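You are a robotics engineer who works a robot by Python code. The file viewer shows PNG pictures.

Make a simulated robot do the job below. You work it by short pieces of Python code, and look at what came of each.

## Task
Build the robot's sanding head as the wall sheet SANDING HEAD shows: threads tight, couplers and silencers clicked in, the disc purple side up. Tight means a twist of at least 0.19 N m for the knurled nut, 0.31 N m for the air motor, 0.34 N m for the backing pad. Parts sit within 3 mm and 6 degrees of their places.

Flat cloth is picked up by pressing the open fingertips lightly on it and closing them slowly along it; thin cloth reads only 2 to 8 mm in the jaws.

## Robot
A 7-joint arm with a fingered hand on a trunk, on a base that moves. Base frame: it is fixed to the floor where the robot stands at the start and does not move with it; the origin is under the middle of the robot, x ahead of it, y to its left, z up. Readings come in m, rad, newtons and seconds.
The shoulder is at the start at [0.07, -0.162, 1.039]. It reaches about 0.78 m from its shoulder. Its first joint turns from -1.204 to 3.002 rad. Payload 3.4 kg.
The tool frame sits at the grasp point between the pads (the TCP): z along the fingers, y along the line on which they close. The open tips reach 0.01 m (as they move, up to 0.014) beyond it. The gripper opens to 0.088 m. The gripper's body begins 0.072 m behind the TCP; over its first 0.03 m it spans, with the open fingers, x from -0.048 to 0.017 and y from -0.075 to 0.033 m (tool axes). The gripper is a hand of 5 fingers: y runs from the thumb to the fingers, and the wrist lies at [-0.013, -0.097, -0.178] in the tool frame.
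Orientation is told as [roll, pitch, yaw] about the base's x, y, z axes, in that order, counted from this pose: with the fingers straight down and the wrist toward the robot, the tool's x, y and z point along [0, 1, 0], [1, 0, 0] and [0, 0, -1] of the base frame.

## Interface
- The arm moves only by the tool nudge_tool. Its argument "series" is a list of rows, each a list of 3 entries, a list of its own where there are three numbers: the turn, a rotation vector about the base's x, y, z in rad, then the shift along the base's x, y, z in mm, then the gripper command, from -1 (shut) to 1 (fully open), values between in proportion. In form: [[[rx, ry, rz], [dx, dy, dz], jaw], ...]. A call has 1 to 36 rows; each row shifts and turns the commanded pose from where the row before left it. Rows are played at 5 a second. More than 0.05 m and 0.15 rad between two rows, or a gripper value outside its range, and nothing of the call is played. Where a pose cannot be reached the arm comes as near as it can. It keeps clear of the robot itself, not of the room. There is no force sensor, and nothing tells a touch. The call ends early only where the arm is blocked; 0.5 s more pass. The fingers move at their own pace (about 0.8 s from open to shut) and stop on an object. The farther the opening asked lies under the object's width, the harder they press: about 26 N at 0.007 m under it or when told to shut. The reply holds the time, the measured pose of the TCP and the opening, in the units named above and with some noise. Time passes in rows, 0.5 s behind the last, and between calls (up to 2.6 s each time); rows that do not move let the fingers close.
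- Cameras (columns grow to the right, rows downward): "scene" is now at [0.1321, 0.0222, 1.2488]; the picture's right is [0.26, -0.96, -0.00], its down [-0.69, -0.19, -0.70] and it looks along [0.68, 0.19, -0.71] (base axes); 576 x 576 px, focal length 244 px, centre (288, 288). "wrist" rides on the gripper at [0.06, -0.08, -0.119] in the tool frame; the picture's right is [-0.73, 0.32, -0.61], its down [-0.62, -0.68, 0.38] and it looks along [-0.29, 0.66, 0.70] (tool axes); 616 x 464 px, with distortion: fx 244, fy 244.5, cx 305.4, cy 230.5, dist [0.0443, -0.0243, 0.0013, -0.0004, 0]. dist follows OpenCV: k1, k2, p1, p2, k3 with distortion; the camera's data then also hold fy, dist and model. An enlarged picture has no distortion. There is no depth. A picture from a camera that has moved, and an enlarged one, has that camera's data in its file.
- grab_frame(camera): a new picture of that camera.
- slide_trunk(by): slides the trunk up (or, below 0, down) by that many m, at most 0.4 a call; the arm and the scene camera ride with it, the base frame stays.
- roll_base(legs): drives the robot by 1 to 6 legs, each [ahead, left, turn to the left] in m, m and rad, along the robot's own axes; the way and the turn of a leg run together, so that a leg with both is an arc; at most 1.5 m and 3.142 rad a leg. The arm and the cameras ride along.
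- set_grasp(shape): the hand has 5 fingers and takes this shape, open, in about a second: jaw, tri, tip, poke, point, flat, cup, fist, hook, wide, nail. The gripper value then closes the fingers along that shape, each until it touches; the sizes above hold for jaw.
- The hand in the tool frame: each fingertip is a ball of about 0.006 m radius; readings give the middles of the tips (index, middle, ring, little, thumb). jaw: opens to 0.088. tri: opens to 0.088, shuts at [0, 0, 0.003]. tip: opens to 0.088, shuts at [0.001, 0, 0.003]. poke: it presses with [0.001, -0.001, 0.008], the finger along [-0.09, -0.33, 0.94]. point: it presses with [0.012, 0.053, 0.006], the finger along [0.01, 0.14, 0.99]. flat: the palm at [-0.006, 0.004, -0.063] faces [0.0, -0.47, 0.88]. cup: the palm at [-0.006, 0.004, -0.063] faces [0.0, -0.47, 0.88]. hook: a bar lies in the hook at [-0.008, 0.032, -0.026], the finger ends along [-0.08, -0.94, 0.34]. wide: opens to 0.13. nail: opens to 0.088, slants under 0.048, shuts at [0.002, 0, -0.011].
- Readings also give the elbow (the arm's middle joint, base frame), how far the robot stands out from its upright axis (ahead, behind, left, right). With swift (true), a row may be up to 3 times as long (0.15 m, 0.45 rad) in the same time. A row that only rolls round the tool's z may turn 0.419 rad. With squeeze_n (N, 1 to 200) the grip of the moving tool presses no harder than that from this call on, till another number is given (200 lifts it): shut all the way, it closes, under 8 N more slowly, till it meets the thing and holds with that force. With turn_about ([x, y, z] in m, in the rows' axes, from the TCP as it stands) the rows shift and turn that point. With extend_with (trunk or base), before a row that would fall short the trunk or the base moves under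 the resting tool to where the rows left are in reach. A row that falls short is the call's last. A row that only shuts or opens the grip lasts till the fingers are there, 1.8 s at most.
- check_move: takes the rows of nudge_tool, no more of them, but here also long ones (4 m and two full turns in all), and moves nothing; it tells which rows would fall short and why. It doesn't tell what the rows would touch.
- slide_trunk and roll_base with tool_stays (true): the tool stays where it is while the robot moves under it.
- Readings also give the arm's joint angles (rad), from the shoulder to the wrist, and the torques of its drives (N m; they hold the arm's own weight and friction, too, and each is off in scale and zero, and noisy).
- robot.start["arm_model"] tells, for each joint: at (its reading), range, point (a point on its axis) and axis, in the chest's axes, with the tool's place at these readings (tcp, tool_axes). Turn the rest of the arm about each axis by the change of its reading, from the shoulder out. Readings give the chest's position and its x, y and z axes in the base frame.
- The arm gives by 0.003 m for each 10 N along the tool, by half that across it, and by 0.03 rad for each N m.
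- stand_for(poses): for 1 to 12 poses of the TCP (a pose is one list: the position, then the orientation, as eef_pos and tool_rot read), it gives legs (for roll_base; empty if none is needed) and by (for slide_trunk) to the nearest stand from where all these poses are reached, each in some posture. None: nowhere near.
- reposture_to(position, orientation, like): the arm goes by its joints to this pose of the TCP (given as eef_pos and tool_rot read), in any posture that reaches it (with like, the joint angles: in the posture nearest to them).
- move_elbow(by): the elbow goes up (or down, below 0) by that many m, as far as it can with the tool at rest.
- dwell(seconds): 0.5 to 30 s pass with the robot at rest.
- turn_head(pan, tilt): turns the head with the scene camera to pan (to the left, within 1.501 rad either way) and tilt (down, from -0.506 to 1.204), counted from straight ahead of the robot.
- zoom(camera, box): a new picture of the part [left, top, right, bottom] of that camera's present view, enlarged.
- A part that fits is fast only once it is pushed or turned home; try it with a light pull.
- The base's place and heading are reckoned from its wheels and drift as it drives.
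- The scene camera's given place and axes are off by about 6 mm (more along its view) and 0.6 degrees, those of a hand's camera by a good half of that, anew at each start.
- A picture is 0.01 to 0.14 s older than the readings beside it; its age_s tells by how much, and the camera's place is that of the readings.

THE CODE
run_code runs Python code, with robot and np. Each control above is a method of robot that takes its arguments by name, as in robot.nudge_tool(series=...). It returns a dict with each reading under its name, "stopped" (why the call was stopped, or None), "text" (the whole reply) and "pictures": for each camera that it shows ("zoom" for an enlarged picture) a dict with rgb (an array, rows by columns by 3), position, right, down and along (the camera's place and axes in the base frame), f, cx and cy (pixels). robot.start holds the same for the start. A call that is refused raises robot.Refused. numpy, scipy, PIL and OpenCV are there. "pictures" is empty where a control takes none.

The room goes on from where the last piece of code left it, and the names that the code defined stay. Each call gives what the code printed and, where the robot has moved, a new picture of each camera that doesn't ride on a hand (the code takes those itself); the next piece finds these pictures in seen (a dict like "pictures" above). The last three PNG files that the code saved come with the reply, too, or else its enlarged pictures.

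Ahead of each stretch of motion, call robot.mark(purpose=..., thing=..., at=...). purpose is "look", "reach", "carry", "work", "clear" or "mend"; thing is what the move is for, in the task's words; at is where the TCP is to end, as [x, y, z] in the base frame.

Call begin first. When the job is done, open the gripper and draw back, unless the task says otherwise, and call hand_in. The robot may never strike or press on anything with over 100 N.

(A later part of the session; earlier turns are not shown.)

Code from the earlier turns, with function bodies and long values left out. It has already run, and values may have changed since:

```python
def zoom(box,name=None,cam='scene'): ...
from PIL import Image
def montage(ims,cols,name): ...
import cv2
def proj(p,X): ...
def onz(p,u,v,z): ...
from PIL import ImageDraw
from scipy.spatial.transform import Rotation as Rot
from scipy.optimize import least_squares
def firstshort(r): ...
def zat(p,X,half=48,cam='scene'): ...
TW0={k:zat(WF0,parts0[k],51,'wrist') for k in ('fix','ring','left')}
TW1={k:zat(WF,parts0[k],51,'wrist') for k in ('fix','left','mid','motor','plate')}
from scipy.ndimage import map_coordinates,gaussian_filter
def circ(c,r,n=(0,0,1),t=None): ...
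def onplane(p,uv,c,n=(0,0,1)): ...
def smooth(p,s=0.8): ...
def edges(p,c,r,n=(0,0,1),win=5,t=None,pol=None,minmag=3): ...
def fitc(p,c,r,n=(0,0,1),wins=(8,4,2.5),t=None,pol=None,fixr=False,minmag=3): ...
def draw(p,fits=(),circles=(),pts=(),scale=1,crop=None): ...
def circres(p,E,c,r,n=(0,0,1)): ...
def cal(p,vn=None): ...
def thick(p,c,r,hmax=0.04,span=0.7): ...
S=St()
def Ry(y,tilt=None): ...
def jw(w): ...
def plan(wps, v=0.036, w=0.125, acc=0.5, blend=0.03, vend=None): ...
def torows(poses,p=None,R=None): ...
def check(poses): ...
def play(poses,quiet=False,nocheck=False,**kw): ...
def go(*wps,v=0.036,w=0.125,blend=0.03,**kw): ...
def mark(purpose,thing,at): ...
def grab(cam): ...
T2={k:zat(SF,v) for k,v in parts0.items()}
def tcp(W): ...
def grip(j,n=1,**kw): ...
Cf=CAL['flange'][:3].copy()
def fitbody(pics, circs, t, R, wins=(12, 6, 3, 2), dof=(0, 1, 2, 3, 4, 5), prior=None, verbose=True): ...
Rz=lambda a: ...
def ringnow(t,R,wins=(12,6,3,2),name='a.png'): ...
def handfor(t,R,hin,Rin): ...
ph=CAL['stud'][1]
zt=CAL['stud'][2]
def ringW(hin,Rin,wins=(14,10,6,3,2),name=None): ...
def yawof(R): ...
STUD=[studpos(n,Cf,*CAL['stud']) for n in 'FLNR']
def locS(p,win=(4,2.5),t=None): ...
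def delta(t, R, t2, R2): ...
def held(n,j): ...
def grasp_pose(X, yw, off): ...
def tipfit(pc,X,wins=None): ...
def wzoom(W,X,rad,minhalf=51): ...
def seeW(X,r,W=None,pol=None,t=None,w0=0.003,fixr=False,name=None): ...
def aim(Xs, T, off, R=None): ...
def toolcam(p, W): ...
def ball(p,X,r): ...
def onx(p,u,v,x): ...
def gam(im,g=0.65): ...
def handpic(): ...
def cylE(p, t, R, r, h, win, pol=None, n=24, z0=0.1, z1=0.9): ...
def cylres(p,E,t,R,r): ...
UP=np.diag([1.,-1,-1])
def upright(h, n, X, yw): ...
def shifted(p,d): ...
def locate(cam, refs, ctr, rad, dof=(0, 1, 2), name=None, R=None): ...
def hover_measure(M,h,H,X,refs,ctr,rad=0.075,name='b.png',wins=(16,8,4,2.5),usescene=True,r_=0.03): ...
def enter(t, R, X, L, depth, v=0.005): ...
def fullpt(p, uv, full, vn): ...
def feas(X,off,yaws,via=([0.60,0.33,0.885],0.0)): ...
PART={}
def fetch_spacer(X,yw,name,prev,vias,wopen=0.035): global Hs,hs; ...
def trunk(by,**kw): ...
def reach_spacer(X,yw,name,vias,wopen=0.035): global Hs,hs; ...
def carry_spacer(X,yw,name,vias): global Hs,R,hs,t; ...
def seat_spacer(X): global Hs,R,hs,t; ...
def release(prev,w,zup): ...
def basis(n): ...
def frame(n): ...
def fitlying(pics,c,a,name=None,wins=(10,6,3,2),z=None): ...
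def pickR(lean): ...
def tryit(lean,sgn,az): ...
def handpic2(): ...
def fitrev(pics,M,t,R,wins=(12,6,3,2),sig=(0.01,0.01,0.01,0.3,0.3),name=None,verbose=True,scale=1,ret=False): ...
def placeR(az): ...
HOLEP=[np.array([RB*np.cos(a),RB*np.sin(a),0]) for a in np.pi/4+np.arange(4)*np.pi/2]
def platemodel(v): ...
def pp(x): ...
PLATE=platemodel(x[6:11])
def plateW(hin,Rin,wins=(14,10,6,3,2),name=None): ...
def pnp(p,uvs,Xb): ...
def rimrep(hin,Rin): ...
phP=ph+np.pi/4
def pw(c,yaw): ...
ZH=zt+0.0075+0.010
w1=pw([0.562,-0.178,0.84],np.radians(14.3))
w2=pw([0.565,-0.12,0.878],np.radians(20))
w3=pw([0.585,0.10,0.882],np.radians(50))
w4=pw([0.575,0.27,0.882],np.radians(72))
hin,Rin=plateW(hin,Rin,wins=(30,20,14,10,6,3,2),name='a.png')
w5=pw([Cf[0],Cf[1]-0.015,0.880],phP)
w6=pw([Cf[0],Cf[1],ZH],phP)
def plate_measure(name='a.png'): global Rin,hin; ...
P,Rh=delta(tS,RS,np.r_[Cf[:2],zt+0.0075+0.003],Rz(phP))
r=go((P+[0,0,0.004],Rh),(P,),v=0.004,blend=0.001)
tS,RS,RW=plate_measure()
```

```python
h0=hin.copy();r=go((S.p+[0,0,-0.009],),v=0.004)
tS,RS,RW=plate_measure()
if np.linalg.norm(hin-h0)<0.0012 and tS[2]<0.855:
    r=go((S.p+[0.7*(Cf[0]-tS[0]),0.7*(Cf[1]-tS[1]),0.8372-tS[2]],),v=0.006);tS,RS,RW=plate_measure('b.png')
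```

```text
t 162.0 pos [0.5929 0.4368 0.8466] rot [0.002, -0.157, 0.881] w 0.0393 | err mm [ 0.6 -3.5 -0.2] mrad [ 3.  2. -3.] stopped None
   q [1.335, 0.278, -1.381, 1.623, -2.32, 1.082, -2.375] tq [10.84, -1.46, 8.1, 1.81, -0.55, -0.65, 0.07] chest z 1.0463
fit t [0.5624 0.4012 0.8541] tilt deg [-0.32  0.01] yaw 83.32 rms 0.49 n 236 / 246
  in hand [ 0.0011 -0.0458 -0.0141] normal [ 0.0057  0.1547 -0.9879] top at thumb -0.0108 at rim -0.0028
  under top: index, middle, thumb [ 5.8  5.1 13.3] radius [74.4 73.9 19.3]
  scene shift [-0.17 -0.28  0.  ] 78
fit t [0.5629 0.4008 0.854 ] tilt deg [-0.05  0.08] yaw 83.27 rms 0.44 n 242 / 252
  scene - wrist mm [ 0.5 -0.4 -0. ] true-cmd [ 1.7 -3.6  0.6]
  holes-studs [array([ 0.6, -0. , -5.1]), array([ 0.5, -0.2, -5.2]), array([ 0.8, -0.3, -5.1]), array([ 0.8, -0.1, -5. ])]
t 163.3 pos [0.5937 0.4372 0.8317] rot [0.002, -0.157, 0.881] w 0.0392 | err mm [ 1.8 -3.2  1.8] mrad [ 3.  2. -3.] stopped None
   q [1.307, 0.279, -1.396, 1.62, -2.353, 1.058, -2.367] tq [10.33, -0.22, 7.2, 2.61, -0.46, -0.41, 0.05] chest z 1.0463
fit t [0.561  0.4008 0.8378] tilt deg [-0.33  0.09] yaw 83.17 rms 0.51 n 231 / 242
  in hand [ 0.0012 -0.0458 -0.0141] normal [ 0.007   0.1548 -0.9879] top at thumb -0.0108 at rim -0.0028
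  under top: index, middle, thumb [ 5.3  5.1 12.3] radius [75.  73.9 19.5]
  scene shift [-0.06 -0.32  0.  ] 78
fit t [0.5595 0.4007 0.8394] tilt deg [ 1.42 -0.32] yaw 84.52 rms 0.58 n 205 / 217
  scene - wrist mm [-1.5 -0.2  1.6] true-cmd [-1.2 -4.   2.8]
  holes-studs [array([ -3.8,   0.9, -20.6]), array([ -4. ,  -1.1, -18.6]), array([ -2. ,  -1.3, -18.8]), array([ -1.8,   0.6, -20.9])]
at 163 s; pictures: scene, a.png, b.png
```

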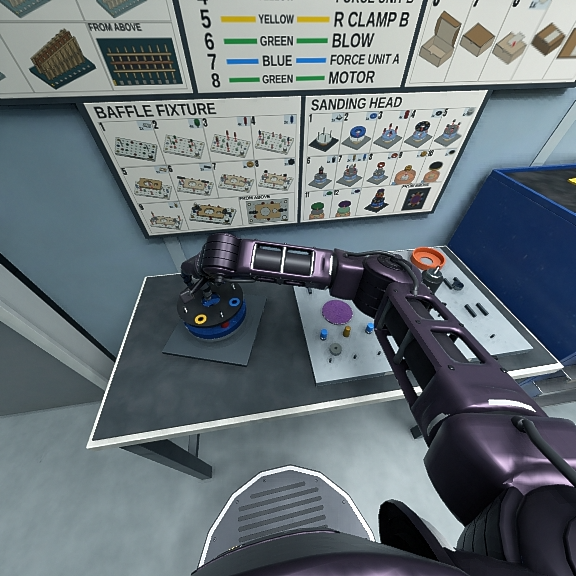

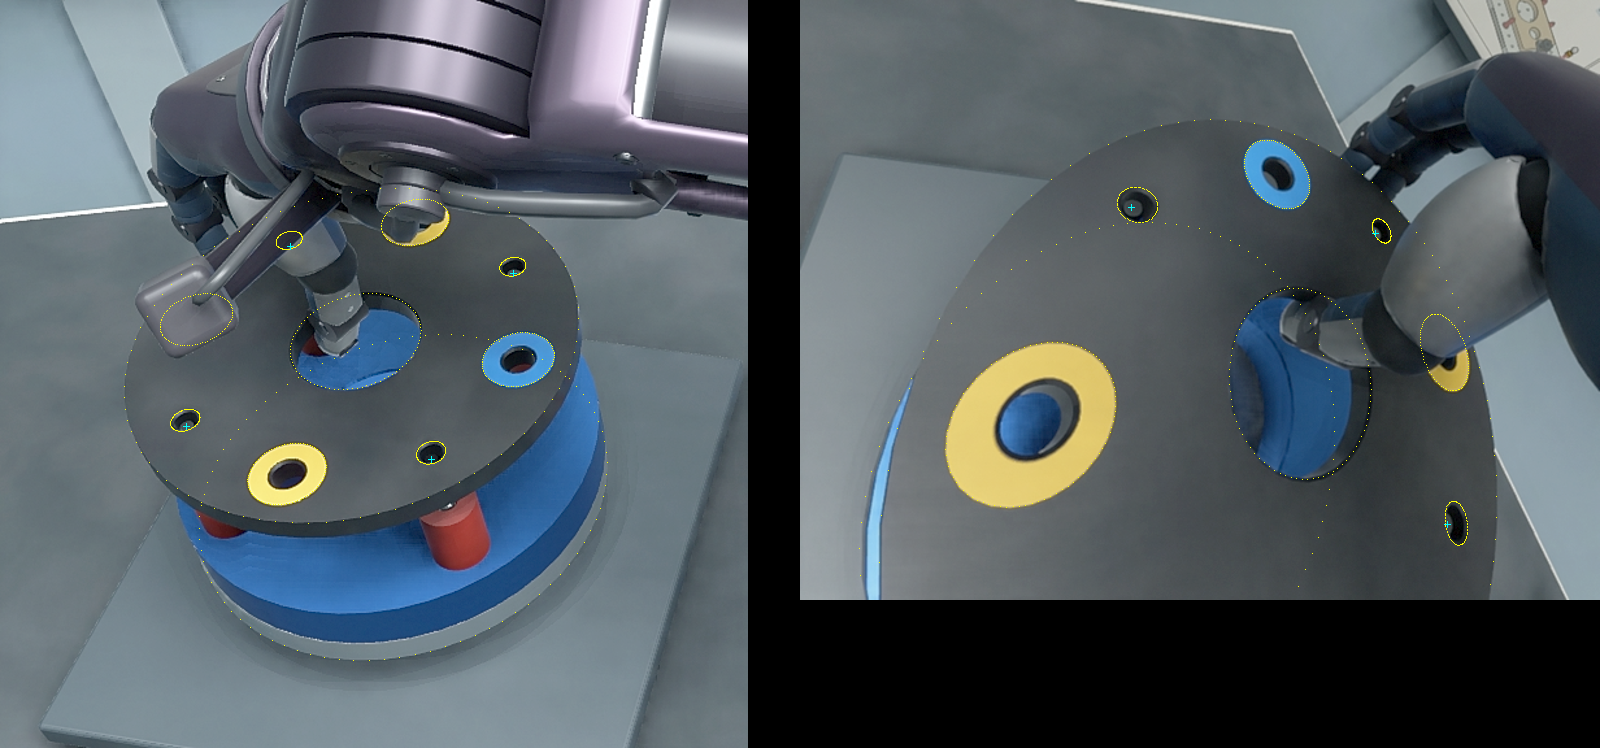

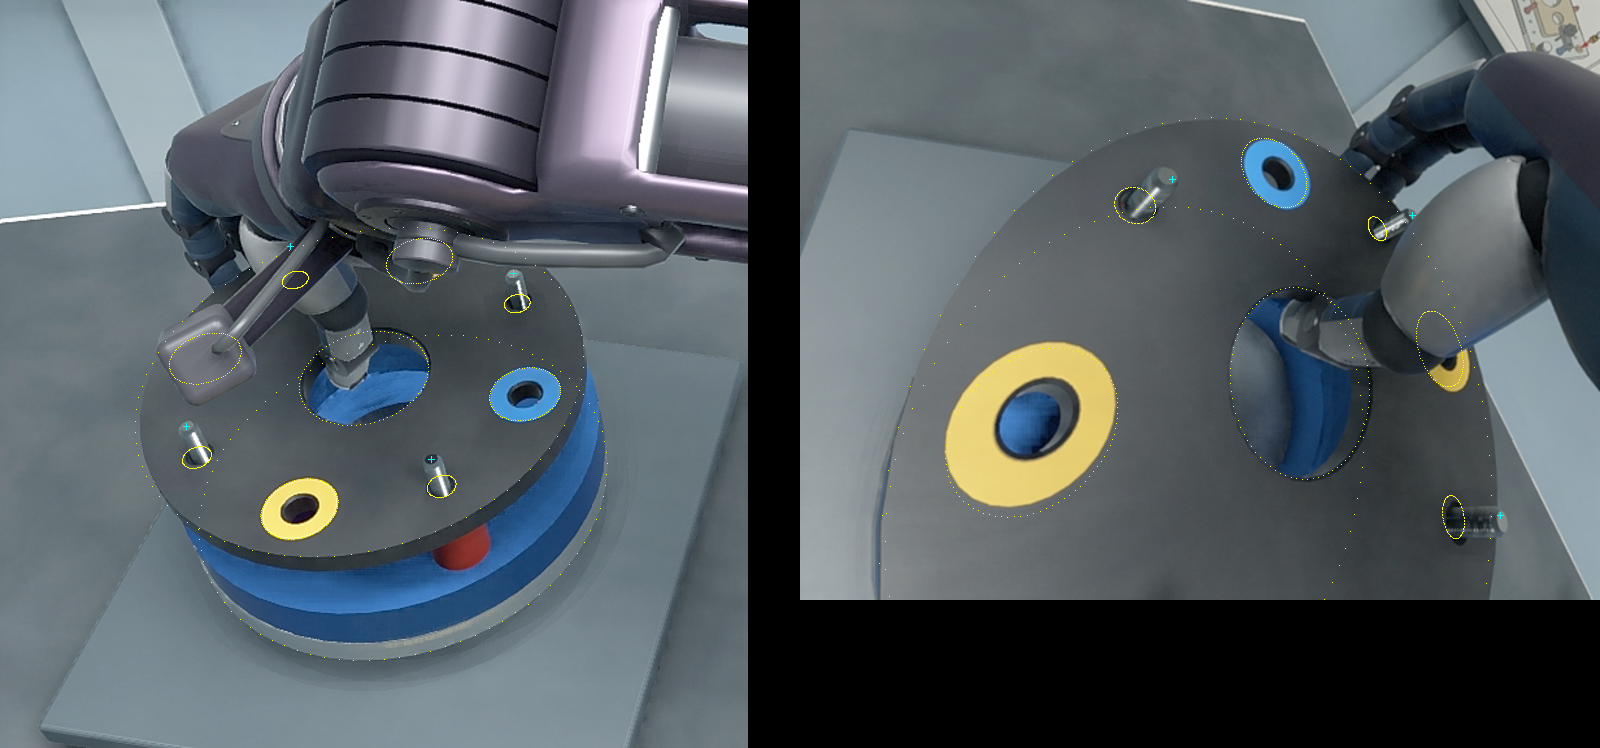

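```python
mark('clear','black plate',S.p+[0,0,0.05]);play(held(1,jw(0.066)),nocheck=True)
n1=PART['n1']
ims=[]
for q in (cal(T2['left'],'S2'),cal(TW0['left'],'W0'),cal(TW1['mid'],'W1')):
    f=fitc(q,n1,0.003,wins=(5,3,2));print(f['c'],f['r'],thick(q,f['c'],0.0135,0.022))
    u,v=proj(q,n1-[0,0,0.007])[0];ims.append(gam(draw(q,[f],circles=[(f['c'],0.0137),(f['c']-[0,0,0.012],0.0137),(np.r_[f['c'][:2],0.7587],0.0137)],scale=4,crop=[u-60,v-60,u+60,v+60])))
montage(ims,3,'a.png')
def yawrange(X,dz=0,y0=0.6):
    out=[]
    for s in (-1,1):
        up=S.p+[0,0,0.05-dz];poses=[(up,S.R,1),(np.array([X[0],X[1],X[2]+0.03-dz]),Ry(y0),1),(np.array([X[0],X[1],X[2]-dz]),Ry(y0),1)]+[(np.array([X[0],X[1],X[2]-dz]),Ry(y0+s*0.15*(i+1)),1) for i in range(18)]
        r=robot.check_move(series=torows(poses));k=firstshort(r);out.append((None if k is None else round(y0+s*0.15*(k-4),2), '' if k is None else r['would fall short'].split('(row')[1].split(':')[1][:22]))
    return out
for dz in (0,0.06,0.12):
    for n,X in zip('FLNR',STUD):print(dz,n,yawrange(X,dz))
```

```text
t 164.6 pos [0.5936 0.4376 0.8312] rot [0.001, -0.154, 0.88] w 0.0664 | err mm [ 1.7 -2.8  1.3] mrad [ 1.  3. -5.] stopped None
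   q [1.307, 0.276, -1.398, 1.613, -2.346, 1.059, -2.37] tq [10.0, -1.13, 6.53, 2.15, -0.39, -0.35, -0.02] chest z 1.0463
[0.4871 0.1215 0.7753] 0.003308580133337445 [(-0.0016, 4.3), (0.0013, 2.4), (0.0017, 2.2), (0.0019, 2.4), (0.0025, 2.2), (0.0027, 2.2), (0.0029, 2.5), (0.0033, 2.7), (0.0036, 3.2), (0.0039, 3.8), (0.0042, 3.7), (0.0048, 4.2), (0.0067, 5.4), (0.0074, 5.7), (0.0089, 9.9), (0.0094, 8.5), (0.0102, 6.1), (0.0104, 6.3), (0.0108, 6.2), (0.0126, 12.9), (0.0131, 14.1), (0.0133, 14.3), (0.0148, 10.9), (0.015, 10.4), (0.0156, 9.2), (0.016, 9.5), (0.0163, 10.1), (0.0165, 9.9), (0.0172, 7.7), (0.0178, 6.8), (0.0182, 6.7), (0.0185, 6.7), (0.021, 4.2), (0.0216, 4.2)]
[0.4871 0.1215 0.7753] 0.0032642412188862743 [(0.0073, 4.9), (0.0098, 31.0), (0.0121, 20.8), (0.0125, 24.1), (0.0136, 29.7), (0.0177, 9.7), (0.0189, 9.5), (0.0195, 7.9), (0.0199, 8.0), (0.0213, 9.1)]
[0.4871 0.1219 0.7753] 0.0032477253994819084 [(0.0099, 42.9), (0.0101, 45.1), (0.0148, 31.7), (0.0156, 26.6), (0.0174, 16.7), (0.0183, 13.2), (0.0189, 13.9), (0.0193, 14.5)]
0 F [(-0.6, ' the arm would meet th'), (1.2, ' joint 7 at its end (1')]
0 L [(-0.6, ' the arm would meet th'), (1.5, ' joint 7 at its end (1')]
0 N [(-1.05, ' the arm would meet th'), (1.5, ' joint 7 at its end (1')]
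0 R [(-1.05, ' joint 3, 6 at its end'), (1.2, ' joint 7 at its end (1')]
0.06 F [(-0.75, ' joint 2, 6 at its end'), (1.2, ' joint 7 at its end (1')]
0.06 L [(-0.6, ' joint 2, 6 at its end'), (1.5, ' joint 7 at its end (1')]
0.06 N [(-1.2, ' the arm would meet th'), (1.65, ' joint 3, 5 at its end')]
0.06 R [(-1.2, ' joint 3, 6 at its end'), (1.2, ' joint 7 at its end (1')]
0.12 F [(-0.6, ' joint 2, 6 at its end'), (1.2, ' joint 7 at its end (1')]
0.12 L [(-0.6, ' joint 2, 6 at its end'), (1.8, ' joint 3, 5 at its end')]
0.12 N [(-1.35, ' joint 2, 3, 6 at its '), (1.65, ' joint 3, 5 at its end')]
0.12 R [(-1.2, ' joint 3, 6 at its end'), (1.2, ' joint 7 at its end (1')]
at 165 s; pictures: scene, a.png
```

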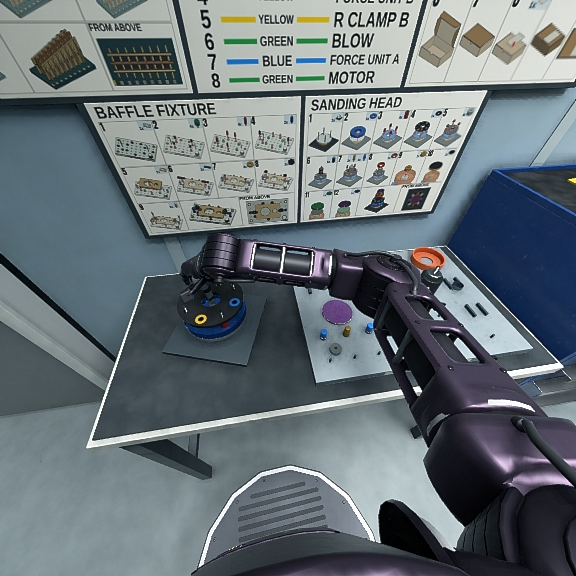

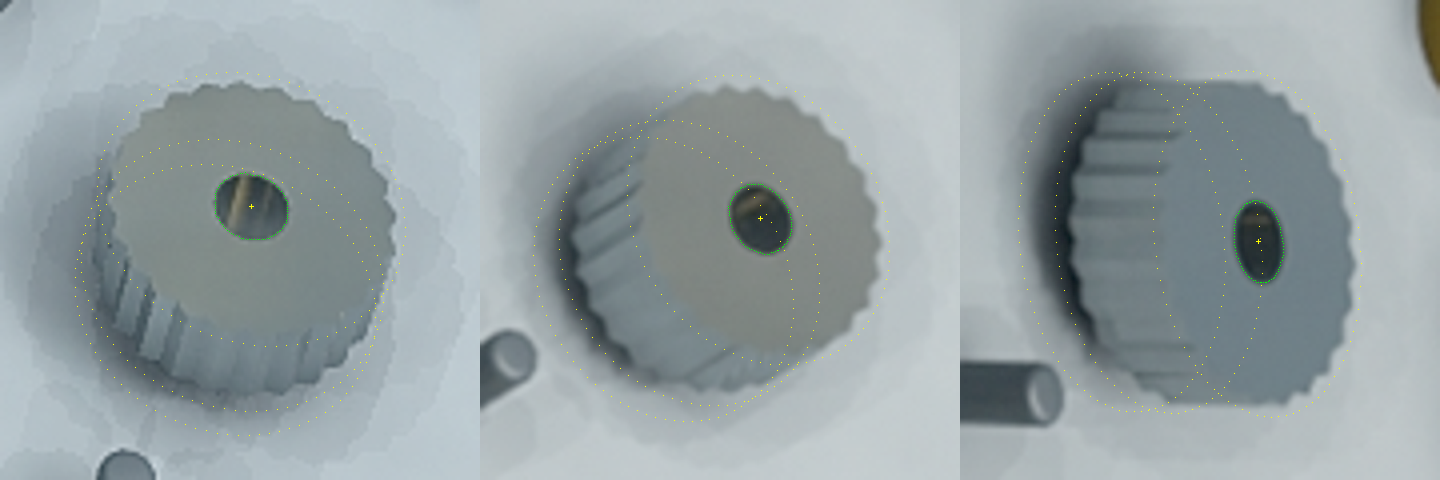

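```python
NOFF=np.array([0,-0.001,-0.003])
def feas2(X,off,yaws,dz,via=([0.58,0.28,0.885],0.5),hov=0.04):
    out=[];D=np.array([0,0,dz])
    for y in yaws:
        G,Rg=grasp_pose(X,y,off)
        t=check(plan([(np.array([S.p[0],S.p[1],0.885])-D,),(np.array(via[0])-D,via[1]),(G+[0,0,hov]-D,Rg),(G-D,)],v=0.045))
        out.append('%.2f'%y if t is None else '(%.2f:%s)'%(y,t.split('(row')[1].split(':')[1][:14]))
    return out
for dz in (0.055,0.09):
    print(dz,'n1',feas2(PART['n1'],NOFF,(0.07,0.9,1.2),dz))
    print(dz,'n2',feas2(PART['n2'],NOFF,(-0.6,-0.2,0.2,0.5),dz))
    print(dz,'n3',feas2(PART['n3'],NOFF,(-0.8,-0.4,0,0.3,0.6),dz))
    print(dz,'n4',feas2(PART['n4'],NOFF,(-1.3,-0.9,-0.5,-0.1,0.2),dz,via=([0.58,0.0,0.89],0.0),hov=0.08))
q=cal(T2['pad'],'S2');print('rail by n3',onz(q,805-616,810-576,0.7687),onz(q,796-616,810-576,0.7687),onz(q,874-616,950-576,0.7687))
```

```text
0.055 n1 ['0.07', '0.90', '1.20']
0.055 n2 ['-0.60', '-0.20', '0.20', '0.50']
0.055 n3 ['-0.80', '-0.40', '0.00', '0.30', '(0.60: joint 7 at it)']
0.055 n4 ['-1.30', '-0.90', '-0.50', '-0.10', '(0.20: joint 7 at it)']
0.09 n1 ['(0.07: joint 5 at it)', '0.90', '1.20']
0.09 n2 ['-0.60', '-0.20', '0.20', '0.50']
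0.09 n3 ['-0.80', '-0.40', '0.00', '(0.30: joint 7 at it)', '(0.60: joint 7 at it)']
0.09 n4 ['-1.30', '-0.90', '-0.50', '(-0.10: joint 7 at it)', '(0.20: joint 7 at it)']
rail by n3 [0.7837 0.032  0.7687] [0.7836 0.0365 0.7687] [0.6874 0.0152 0.7687]
at 165 s; pictures: scene
```

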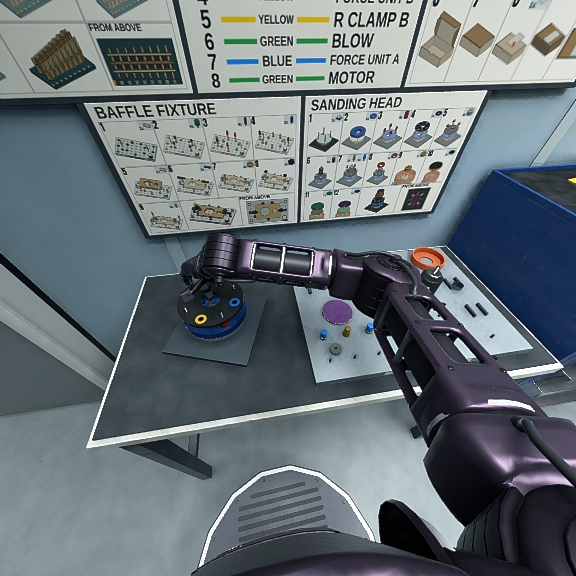

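```python
trunk(0.055)
NOFF=np.array([0,-0.001,-0.0025])
G,Rg=grasp_pose(PART['n1'],1.2,NOFF);mark('reach','knurled nut 1',G)
r=go(([0.56,0.29,0.878],1.0,jw(0.05)),(G+[0,0,0.04],Rg,jw(0.040)),blend=0.025);print(r['elbow'])
SF=grab('scene');pS=cal(zat(SF,[Cf[0],Cf[1],0.825],48))
az=np.arctan2(*(pS['position']-Cf)[1::-1]);f=fitc(pS,Cf-[0,0,0.010],0.0719,t=az+np.linspace(-1.2,1.2,80),fixr=True,wins=(4,2.5));pS=shifted(pS,Cf-[0,0,0.010]-f['c'])
M=PLATE[2:]+[(PLATE[0][0],PLATE[0][1],None,140,4)]
tS,RS=fitbody([pS],M,np.r_[Cf[:2],0.8372],Rz(phP),wins=(9,6,4,2))
tS,RS=fitbody([pS],M,np.r_[Cf[:2],0.8372],Rz(phP),wins=(6,4,2),dof=(0,1,2,5));print(thick(pS,tS,0.0721,0.012))
print([np.round((tipfit(pS,X)['c']-X)*1000,1) for X in STUD])
gam(draw(pS,circles=[(RS@c[0]+tS,c[1],RS[:,2]) for c in PLATE],pts=STUD,scale=1.4)).save('a.png')
W=grab('wrist');Xs,T=seeW(PART['n1'],0.00325,W,w0=0.002,name='b.png')
```

```text
t 165.9 pos [0.5934 0.4375 0.8842] rot [0.0, -0.151, 0.88] w 0.0659 | err mm [ 1.5 -2.9 -0.7] mrad [-2.  4. -5.] stopped None
   q [1.304, 0.276, -1.393, 1.611, -2.349, 1.061, -2.374] tq [10.13, -1.01, 6.74, 2.27, -0.35, -0.33, 0.02] chest z 1.1002
t 169.0 pos [0.4882 0.1177 0.8122] rot [0.003, -0.003, 1.194] w 0.0404 | err mm [ 0.6 -4.5 -0.6] mrad [ 4.  2. -6.] stopped None
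   q [1.836, 1.251, -2.332, 2.251, -1.929, 0.482, -3.004] tq [5.16, -2.67, 5.08, 1.31, -0.17, -0.46, 0.02] chest z 1.0987
[0.3675, -0.1895, 1.111]
fit t [0.5618 0.4008 0.8372] tilt deg [-0.   -0.02] yaw 83.25 rms 0.29 n 314 / 314
fit t [0.5618 0.4008 0.8372] tilt deg [0. 0.] yaw 83.25 rms 0.29 n 314 / 314
[(-0.0002, 33.8), (0.0074, 15.1)]
[array([ 0.1, -0. ,  0. ]), array([0.1, 0. , 0. ]), array([0.1, 0. , 0. ]), array([0., 0., 0.])]
  seen off mm [0.1 0.2 0. ] r 0.00335 n 69 rms 0.18
at 169 s; pictures: scene, a.png, b.png
```

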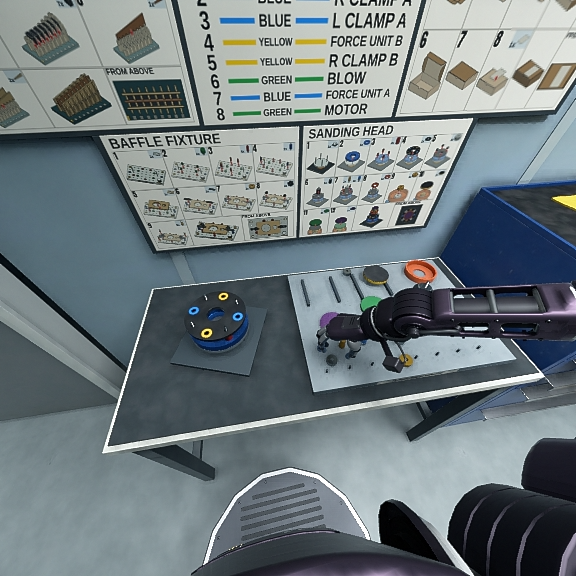

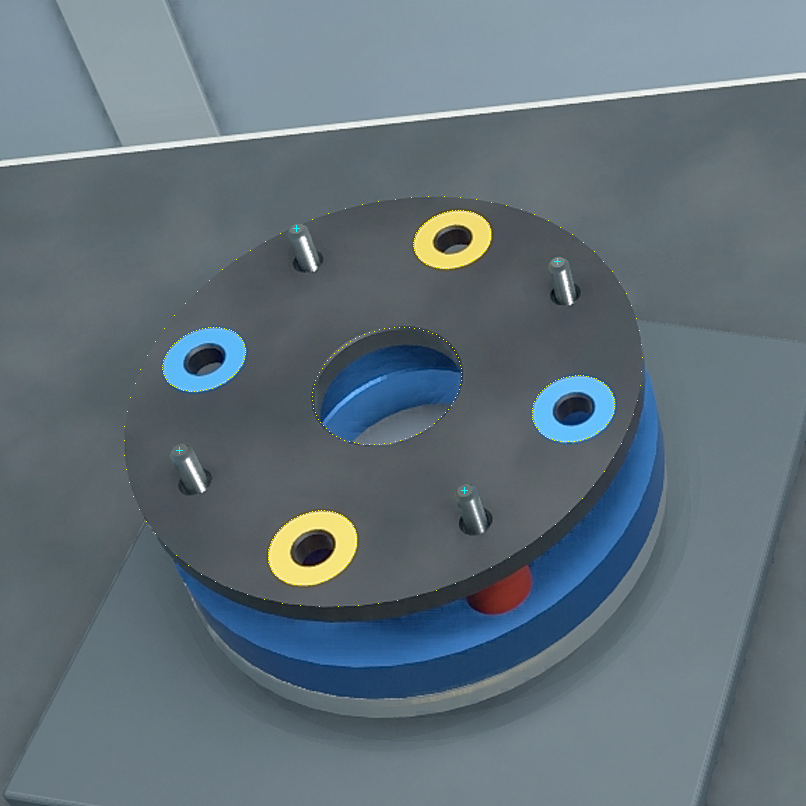

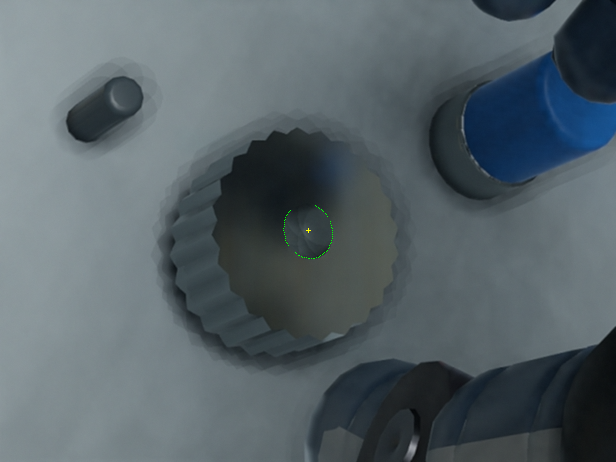

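```python
PC=np.array([0.5618,0.4008,0.8372]);PR=Rz(np.radians(83.25))
PLATEREF=[(PC+PR@c[0],c[1],c[2],c[3]) for c in PLATE[2:]]+[(PC,0.0721,None,160,5)]
p=wzoom(W,Xs,0.017)
def unwrap(p,c,R,z,r0=0.010,r1=0.0155,n=720,m=110):
    th=np.linspace(0,2*np.pi,n,endpoint=False);rr=np.linspace(r0,r1,m);X=c+z*R[:,2]+(rr[:,None,None]*(np.cos(th)[None,:,None]*R[:,0]+np.sin(th)[None,:,None]*R[:,1]))
    uv=proj(p,X.reshape(-1,3)).reshape(m,n,2).astype(np.float32);return cv2.remap(p['rgb'],uv[...,0],uv[...,1],cv2.INTER_CUBIC)
U=[unwrap(p,Xs,np.eye(3),z) for z in (0,-0.010,-0.0115)]
im=Image.fromarray(np.vstack(U)).resize((1440,660));d=ImageDraw.Draw(im)
for k in range(3):
    for r_ in (0.012,0.0125,0.013):
        y=(k*110+(r_-0.010)/0.0055*109+.5)*2;d.line([(0,y),(30,y)],fill=(255,255,0));d.line([(700,y),(730,y)],fill=(255,255,0));d.text((32,y-5),str(r_),fill=(255,255,0))
gam(im,0.7).save('a.png')
```

```text
at 169 s; pictures: a.png
```

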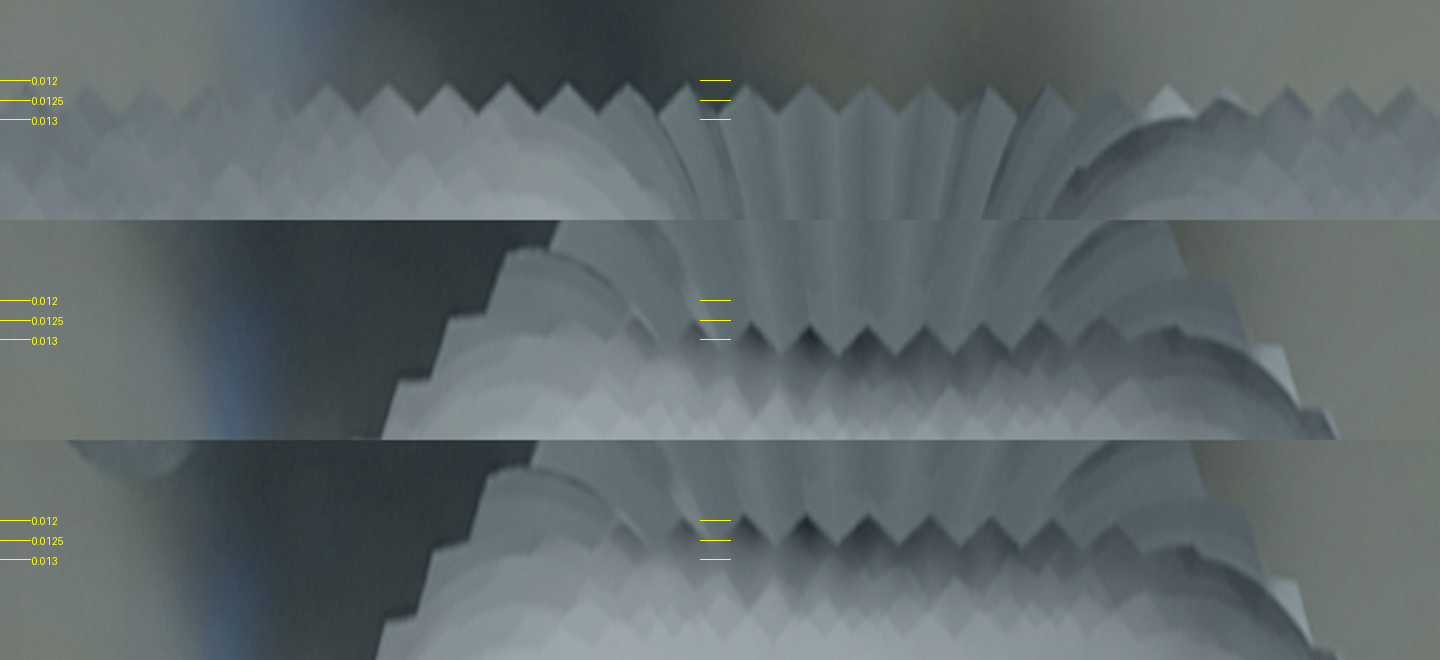

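```python
def toothr(th): return 0.0129-0.0008*np.abs(((th*24/(2*np.pi)+0.5)%1)-0.5)*2
def nutpts(t,R,z,th,dr=0): return t+z*R[:,2]+(toothr(th)+dr)[:,None]*(np.outer(np.cos(th),R[:,0])+np.outer(np.sin(th),R[:,1]))
def sample(p,uv): im=smooth(p);return np.stack([map_coordinates(im[...,k],[uv[...,1],uv[...,0]],order=1,mode='nearest') for k in range(3)],-1)
def nutedges(p,t,R,z,th,win):
    s=np.linspace(-win,win,int(win/0.00004)*2+1);P=np.stack([proj(p,nutpts(t,R,z,th,d)) for d in s],1);V=sample(p,P);st=max(1,int(0.8/(np.linalg.norm(P[0,1]-P[0,0])+1e-9)))
    g=np.linalg.norm(V[:,2*st:]-V[:,:-2*st],axis=2);k=g.argmax(1);i=np.arange(len(th));ok=(k>0)&(k<g.shape[1]-1)&(g[i,k]>4);return P[i,k+st][ok]
def nutres(p,E,t,R,z):
    X=(onplane(p,E,t+z*R[:,2],R[:,2])-t)@R;return (np.hypot(X[:,0],X[:,1])-toothr(np.arctan2(X[:,1],X[:,0])))*p['f']/np.linalg.norm(t-p['position'])*0.8
def fitnut(pics,t,R,wins=(0.003,0.002,0.0012,0.0007,0.0004),name=None,sig=(0.004,0.004,0.004,0.15,0.15),hole=True,ret=False,dof=None):
    t=np.array(t,float);t0=t.copy();n0=R[:,2].copy();a0,b0,_=basis(n0)
    for iw,w in enumerate(wins):
        obs=[]
        for p in pics:
            v=R.T@(p['position']-t);az=np.arctan2(v[1],v[0]);k=p['f']/np.linalg.norm(v)
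            obs.append((p,0,nutedges(p,t,R,0,np.linspace(0,2*np.pi,192,endpoint=False)+0.016,w)))
            obs.append((p,-0.011,nutedges(p,t,R,-0.011,az+np.linspace(-1.25,1.25,80),w)))
            if hole:obs.append((p,None,edges(p,t,0.0033,R[:,2],max(2,min(w,0.0018)*k),np.linspace(0,2*np.pi,48,endpoint=False),None,3)))
        obs=[o for o in obs if len(o[2])]
        pose=lambda x:(t+x[:3],Rot.from_rotvec(x[3]*a0+x[4]*b0).as_matrix()@R@Rz(x[5]))
        def parts(x):
            t1,R1=pose(x);return [circres(p,E,t1,0.0033,R1[:,2]) if z is None else nutres(p,E,t1,R1,z) for p,z,E in obs]
        def f(x):
            t1,R1=pose(x);return np.concatenate(parts(x)+[np.r_[t1-t0,R1[:,2]@a0,R1[:,2]@b0]/sig])
        ss=[least_squares(f,np.r_[np.zeros(5),a],loss='cauchy',f_scale=max(0.7,w*1200),x_scale=[1e-3]*3+[2e-2]*3) for a in ((0,-0.087,0.087) if iw<3 else (0,))]
        s=min(ss,key=lambda s:s.cost);rs=parts(s.x);t,R=pose(s.x)
    res=np.concatenate(rs);inl=np.abs(res)<1.3
    print('  nut t',t,'axis deg',np.round(np.degrees(R[:2,2]),1),'phase',round(np.degrees(yawof(R))%15,1),'rms',round(float(np.sqrt(np.mean(res[inl]**2))),2),'n',inl.sum(),'/',len(res))
    ims=[]
    for p in pics:
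        fs=[dict(E=E[np.abs(r)<1.3],Eo=E[np.abs(r)>=1.3],uv=proj(p,t)[0]) for (q,z,E),r in zip(obs,rs) if q is p];im=gam(draw(p,fs,scale=1.2),0.75);d=ImageDraw.Draw(im)
        for z in (0,-0.011):
            for u,v in (proj(p,nutpts(t,R,z,np.linspace(0,2*np.pi,48,endpoint=False)))+.5)*1.2-.5:d.point((u,v),fill=(255,255,0))
        ims.append(im)
    if name:montage(ims,min(2,len(ims)),name)
    return (t,R,ims) if ret else (t,R)
tn,Rn=fitnut([p],Xs,np.eye(3),name='a.png')
G=aim(np.r_[Xs[:2],Xs[2]],T,NOFF);print(G)
r=play(plan([(G,)],v=0.016)+[(G,S.R,-1)],squeeze_n=5);print(r['fingertips'])
hs,Hs=fitnut([handpic()],NOFF,UP,name='b.png')
```

```text
nut t [0.4874 0.1215 0.7752] axis deg [ 0.  -0.2] phase 14.2 rms 0.29 n 266 / 274
[0.4881 0.1269 0.7732]
t 172.8 pos [0.4893 0.1226 0.7732] rot [0.003, -0.001, 1.196] w 0.0185 | err mm [ 1.2 -4.3 -0. ] mrad [ 2.  2. -4.] stopped None
   q [1.663, 1.187, -2.292, 2.178, -2.117, 0.403, -2.876] tq [5.82, -1.16, 4.95, 1.72, -0.16, -0.4, -0.04] chest z 1.0987
[[0.0082, 0.0149, 0.0031], [-0.0068, 0.0138, 0.0025], [-0.0215, -0.0066, -0.0525], [-0.03, -0.0059, -0.0574], [0.0005, -0.0168, 0.0018]]
  nut t [ 0.0003 -0.0013 -0.0025] axis deg [-0.2  1.1] phase 7.6 rms 0.38 n 221 / 229
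at 173 s; pictures: scene, a.png, b.png
```

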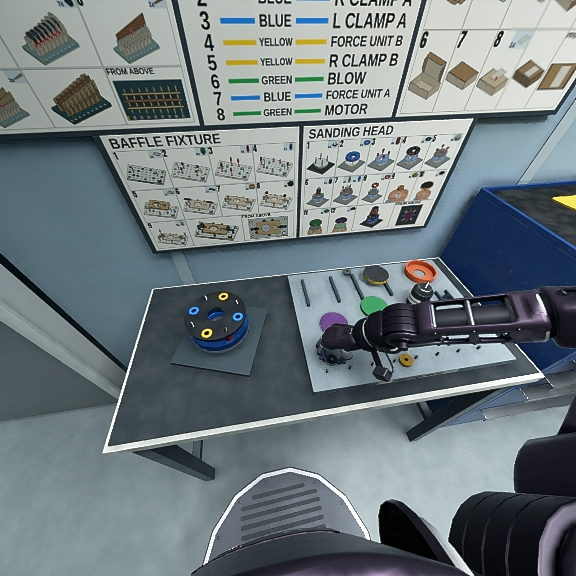

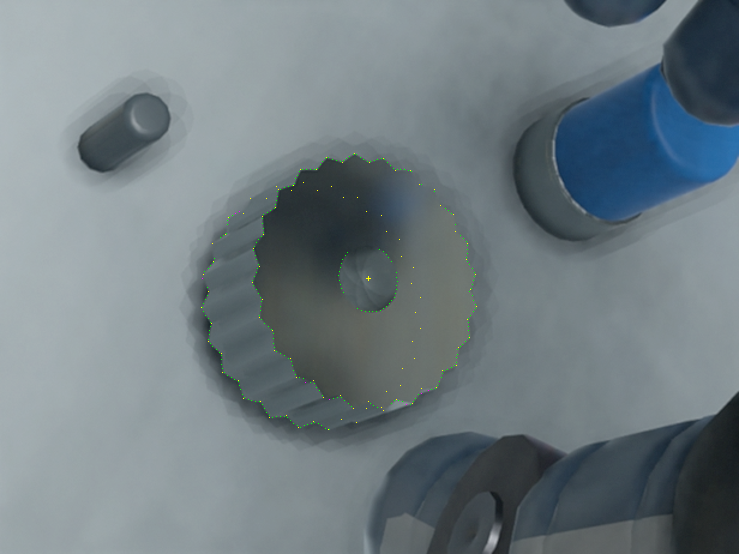

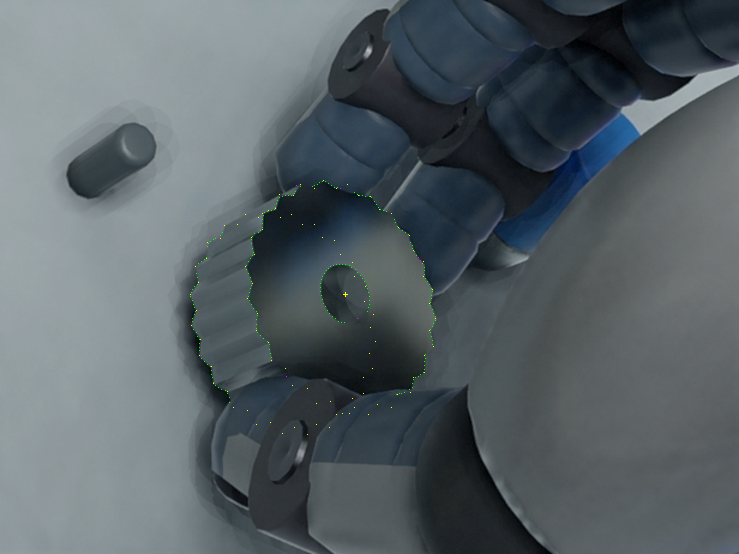

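```python
X=STUD[2];NL=0.0165
mark('carry','knurled nut 1',X+[0,0,0.012])
r=go((S.p+[0,0,0.014],),v=0.005);h0=hs.copy();hs,Hs=fitnut([handpic()],hs,Hs,name='a.png')
def nut_hover(X,name='b.png',usescene=True,wins=(0.003,0.002,0.0012,0.0007,0.0004)):
    global hs,Hs
    W,dW=locate('wrist',PLATEREF,PC,0.075);SF,dS=locate('scene',PLATEREF,PC,0.075,dof=(0,1))
    T,Rt=tcp(W);T=T+dW;print('  cam shifts mm: wrist',np.round(dW*1000,1),'scene',np.round(dS*1000,1),' true-cmd',np.round((T-S.p)*1000,1))
    t=T+Rt@hs;R=Rt@Hs
    pW=shifted(wzoom(W,t-[0,0,0.008]-dW,0.022),dW);pS=shifted(cal(zat(SF,t-[0,0,0.008],32)),dS)
    t,R,ims=fitnut([pW],t,R,wins=wins,ret=True)
    im=gam(draw(pS,circles=[(t,0.0125,R[:,2]),(t-0.011*R[:,2],0.0125,R[:,2]),(t,0.0033,R[:,2])],scale=1.2),0.75);ims.append(im)
    for im,p in zip(ims,(pW,pS)):
        d=ImageDraw.Draw(im)
        for u,v in (proj(p,circ(X,0.002))+.5)*1.2-.5:d.point((u,v),fill=(0,255,255))
    montage(ims,2,name);h0=hs;hs,Hs=Rt.T@(t-T),Rt.T@R
    print('  bottom - tip mm',np.round((t-NL*R[:,2]-X)*1000,2),'top z',round(t[2],4),'in hand',np.round(hs*1000,1),'phase in hand',round(np.degrees(yawof(Hs))%15,1))
    return t,R
if np.linalg.norm(hs-h0)<0.002 and Hs[2,2]<-0.99:
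    P,Rh=upright(hs,Hs[:,2],X+[0,0,NL+0.008],1.5)
    r=go((S.p+[0,0.003,0.04],),([0.505,0.27,P[2]+0.01],1.4),(P+[0,-0.02,0.006],Rh),(P,),v=0.024,w=0.08,blend=0.02)
    t,R=nut_hover(X)
```

```text
t 174.3 pos [0.4887 0.124  0.786 ] rot [0.003, -0.001, 1.196] w 0.0189 | err mm [ 0.6 -2.9 -1.2] mrad [ 2.  2. -4.] stopped None
   q [1.712, 1.203, -2.297, 2.204, -2.061, 0.431, -2.909] tq [5.99, -1.01, 5.24, 2.4, -0.16, -0.41, 0.02] chest z 1.0987
  nut t [ 0.001  -0.0014 -0.0024] axis deg [1.8 0.6] phase 9.9 rms 0.32 n 216 / 222
Traceback (most recent call last):
  File "code89", line 21, in <module>
    r=go((S.p+[0,0.003,0.04],),([0.505,0.27,P[2]+0.01],1.4),(P+[0,-0.02,0.006],Rh),(P,),v=0.024,w=0.08,blend=0.02)
  File "code20", line 73, in go
    def go(*wps,v=0.036,w=0.125,blend=0.03,**kw): return play(plan(wps,v=v,w=w,blend=blend),**kw)
                                                         ~~~~^^^^^^^^^^^^^^^^^^^^^^^^^^^^^^^^^^^^
  File "code20", line 66, in play
    if t: raise RuntimeError('would fall short: '+str(t))
          ^^^^^^^^^^^^^^^^^^^^^^^^^^^^^^^^^^^^^^^^^^^^^^^
RuntimeError: would fall short: row 11, 12, 13 (row 11: joint 7 at its end (1 is at the shoulder); short by 0.005 m and 0.017 rad; another posture of the arm reaches the last pose; with extend_with the robot looks for a place from which the rows are in reach)
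at 174 s; pictures: scene, a.png
```

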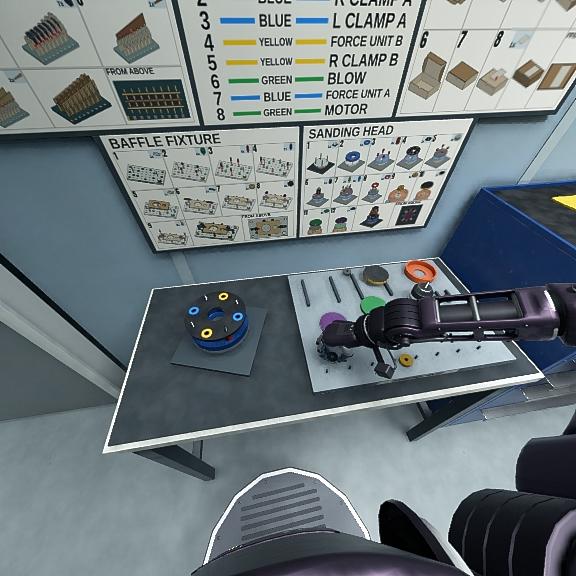

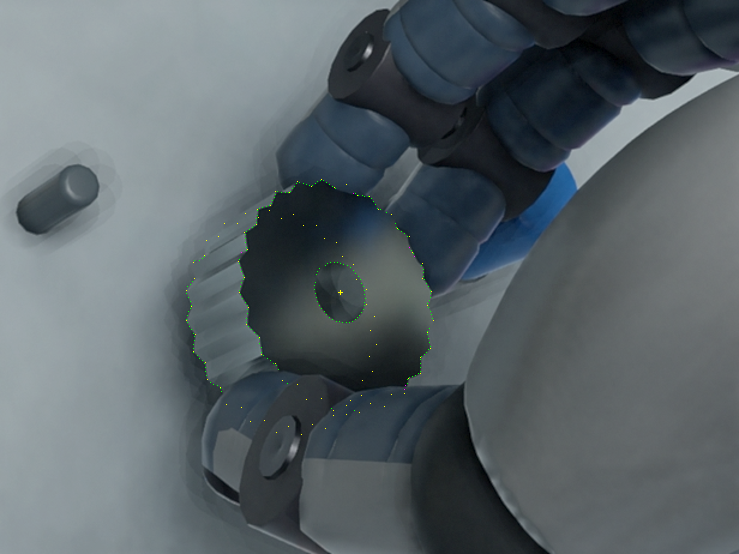

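```python
for y1,y2 in ((1.25,1.45),(1.2,1.35),(1.1,1.25)):
    P,Rh=upright(hs,Hs[:,2],X+[0,0,NL+0.008],y2)
    poses=plan([(S.p+[0,0.006,0.035],),([0.503,0.27,P[2]+0.008],y1),(P+[0,-0.02,0.006],Rh),(P,)],v=0.024,w=0.08,blend=0.02)
    e=check(poses+[(P-[0,0,0.02],Rh,-1)]);print(y1,y2,e)
    if e is None:break
r=play(poses);t,R=nut_hover(X)
```

```text
1.25 1.45 None
t 177.6 pos [0.5212 0.3634 0.8742] rot [0.037, -0.012, 1.446] w 0.0189 | err mm [ 2.6 -3.9  0.5] mrad [ 2.  5. -4.] stopped None
   q [1.761, 0.45, -1.998, 1.813, -1.543, 0.543, -2.985] tq [9.08, -0.49, 6.36, -0.49, -0.17, -0.59, 0.05] chest z 1.0984
  cam shifts mm: wrist [-0.3 -1.   0.7] scene [-0.1 -0.1 -0. ]  true-cmd [ 0.9 -4.2 -0.6]
  nut t [0.5188 0.3618 0.8754] axis deg [0.7 0. ] phase 14.0 rms 0.41 n 200 / 228
  bottom - tip mm [ 1.05 -4.13  7.29] top z 0.8754 in hand [ 0.6 -1.4 -2.3] phase in hand 8.9
at 178 s; pictures: scene, b.png
```

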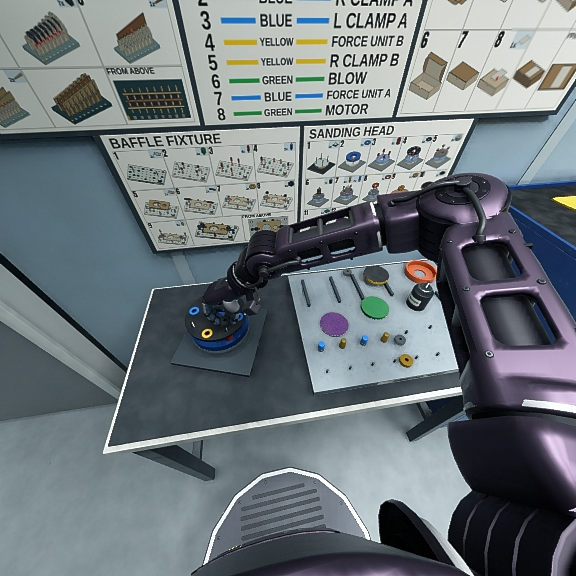

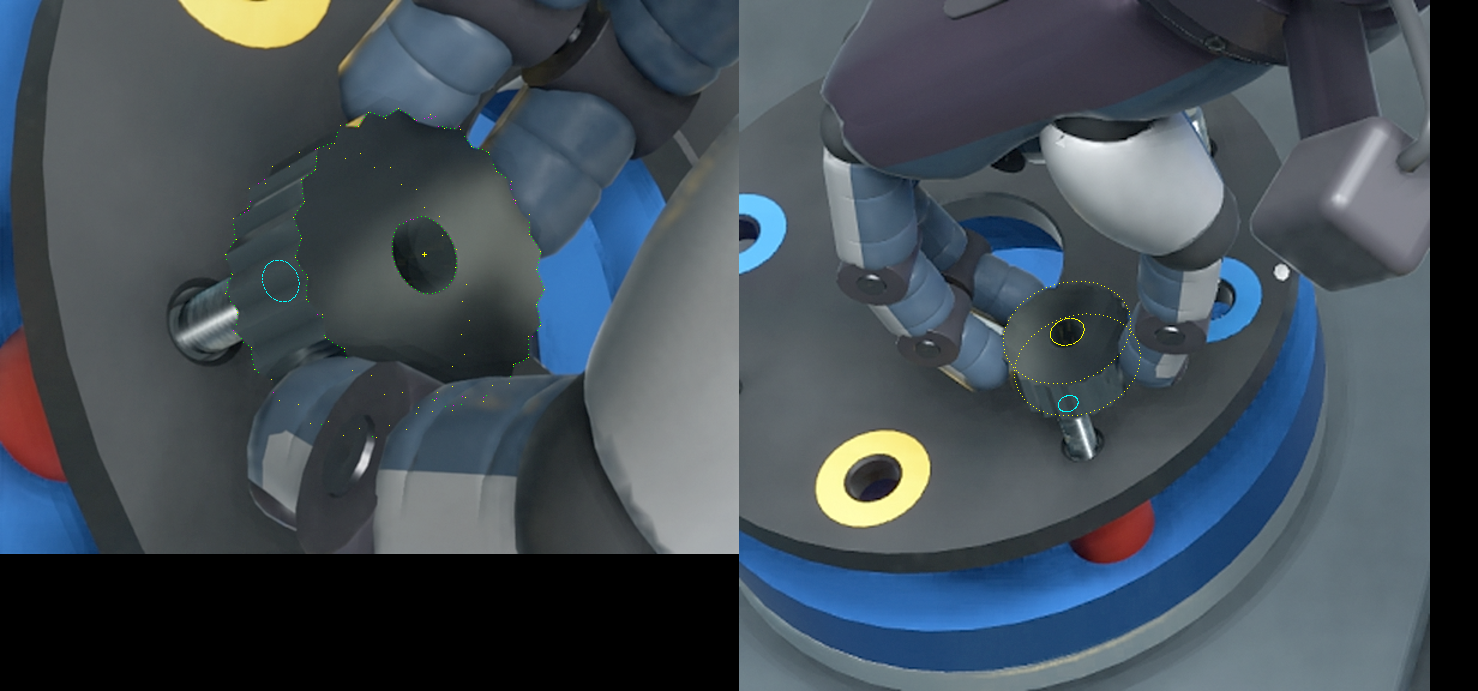

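```python
def centre(t,R,X,L,gap,v=0.004):
    b=t-L*R[:,2];Rn=Rot.from_rotvec(np.cross(R[:,2],[0,0,1])).as_matrix();g0=b[2]-X[2]
    P=np.r_[X[:2],X[2]+gap]+Rn@(S.p-b);Rh=Rn@S.R
    return go((P+[0,0,max(0,(g0-gap)*0.5)],Rh),(P,),v=v,blend=0.001)
centre(t,R,X,NL,0.0015);t,R=nut_hover(X)
d=t-NL*R[:,2]-X
if np.hypot(*d[:2])<0.0012:
    go((S.p+[-d[0],-d[1],-0.001],),(S.p+[-d[0],-d[1],-d[2]-0.004],),v=0.003,blend=0.0005);t,R=nut_hover(X,name='a.png')
```

```text
t 178.8 pos [0.5189 0.3678 0.8667] rot [0.03, -0.013, 1.445] w 0.0189 | err mm [ 1.5 -3.6 -1.2] mrad [ 2. 10. -5.] stopped None
   q [1.754, 0.435, -2.007, 1.812, -1.583, 0.529, -2.95] tq [9.36, -0.65, 6.58, -0.48, -0.16, -0.49, 0.0] chest z 1.0984
  cam shifts mm: wrist [-1.5 -0.7  0.8] scene [-0.1 -0.3 -0. ]  true-cmd [ 0.6 -4.2 -0.5]
  nut t [0.5173 0.3659 0.8698] axis deg [ 0.3 -0.1] phase 13.8 rms 0.4 n 178 / 205
  bottom - tip mm [-0.37 -0.07  1.67] top z 0.8698 in hand [ 0.6 -1.4 -2.3] phase in hand 8.9
t 179.8 pos [0.5195 0.369  0.8623] rot [0.03, -0.013, 1.444] w 0.0189 | err mm [ 1.7 -2.5  0. ] mrad [ 2. 10. -6.] stopped None
   q [1.752, 0.426, -2.032, 1.801, -1.587, 0.504, -2.95] tq [9.6, -0.67, 6.56, -0.61, -0.27, -0.59, 0.0] chest z 1.0993
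  cam shifts mm: wrist [-1.4 -0.1  0.5] scene [-0.1 -0.2 -0. ]  true-cmd [ 1.2 -4.  -0.3]
  nut t [0.5183 0.3662 0.8643] axis deg [1.7 0.2] phase 13.9 rms 0.39 n 202 / 222
  bottom - tip mm [ 0.24  0.14 -3.8 ] top z 0.8643 in hand [ 0.5 -1.4 -2.4] phase in hand 8.9
at 180 s; pictures: scene, b.png, a.png
```

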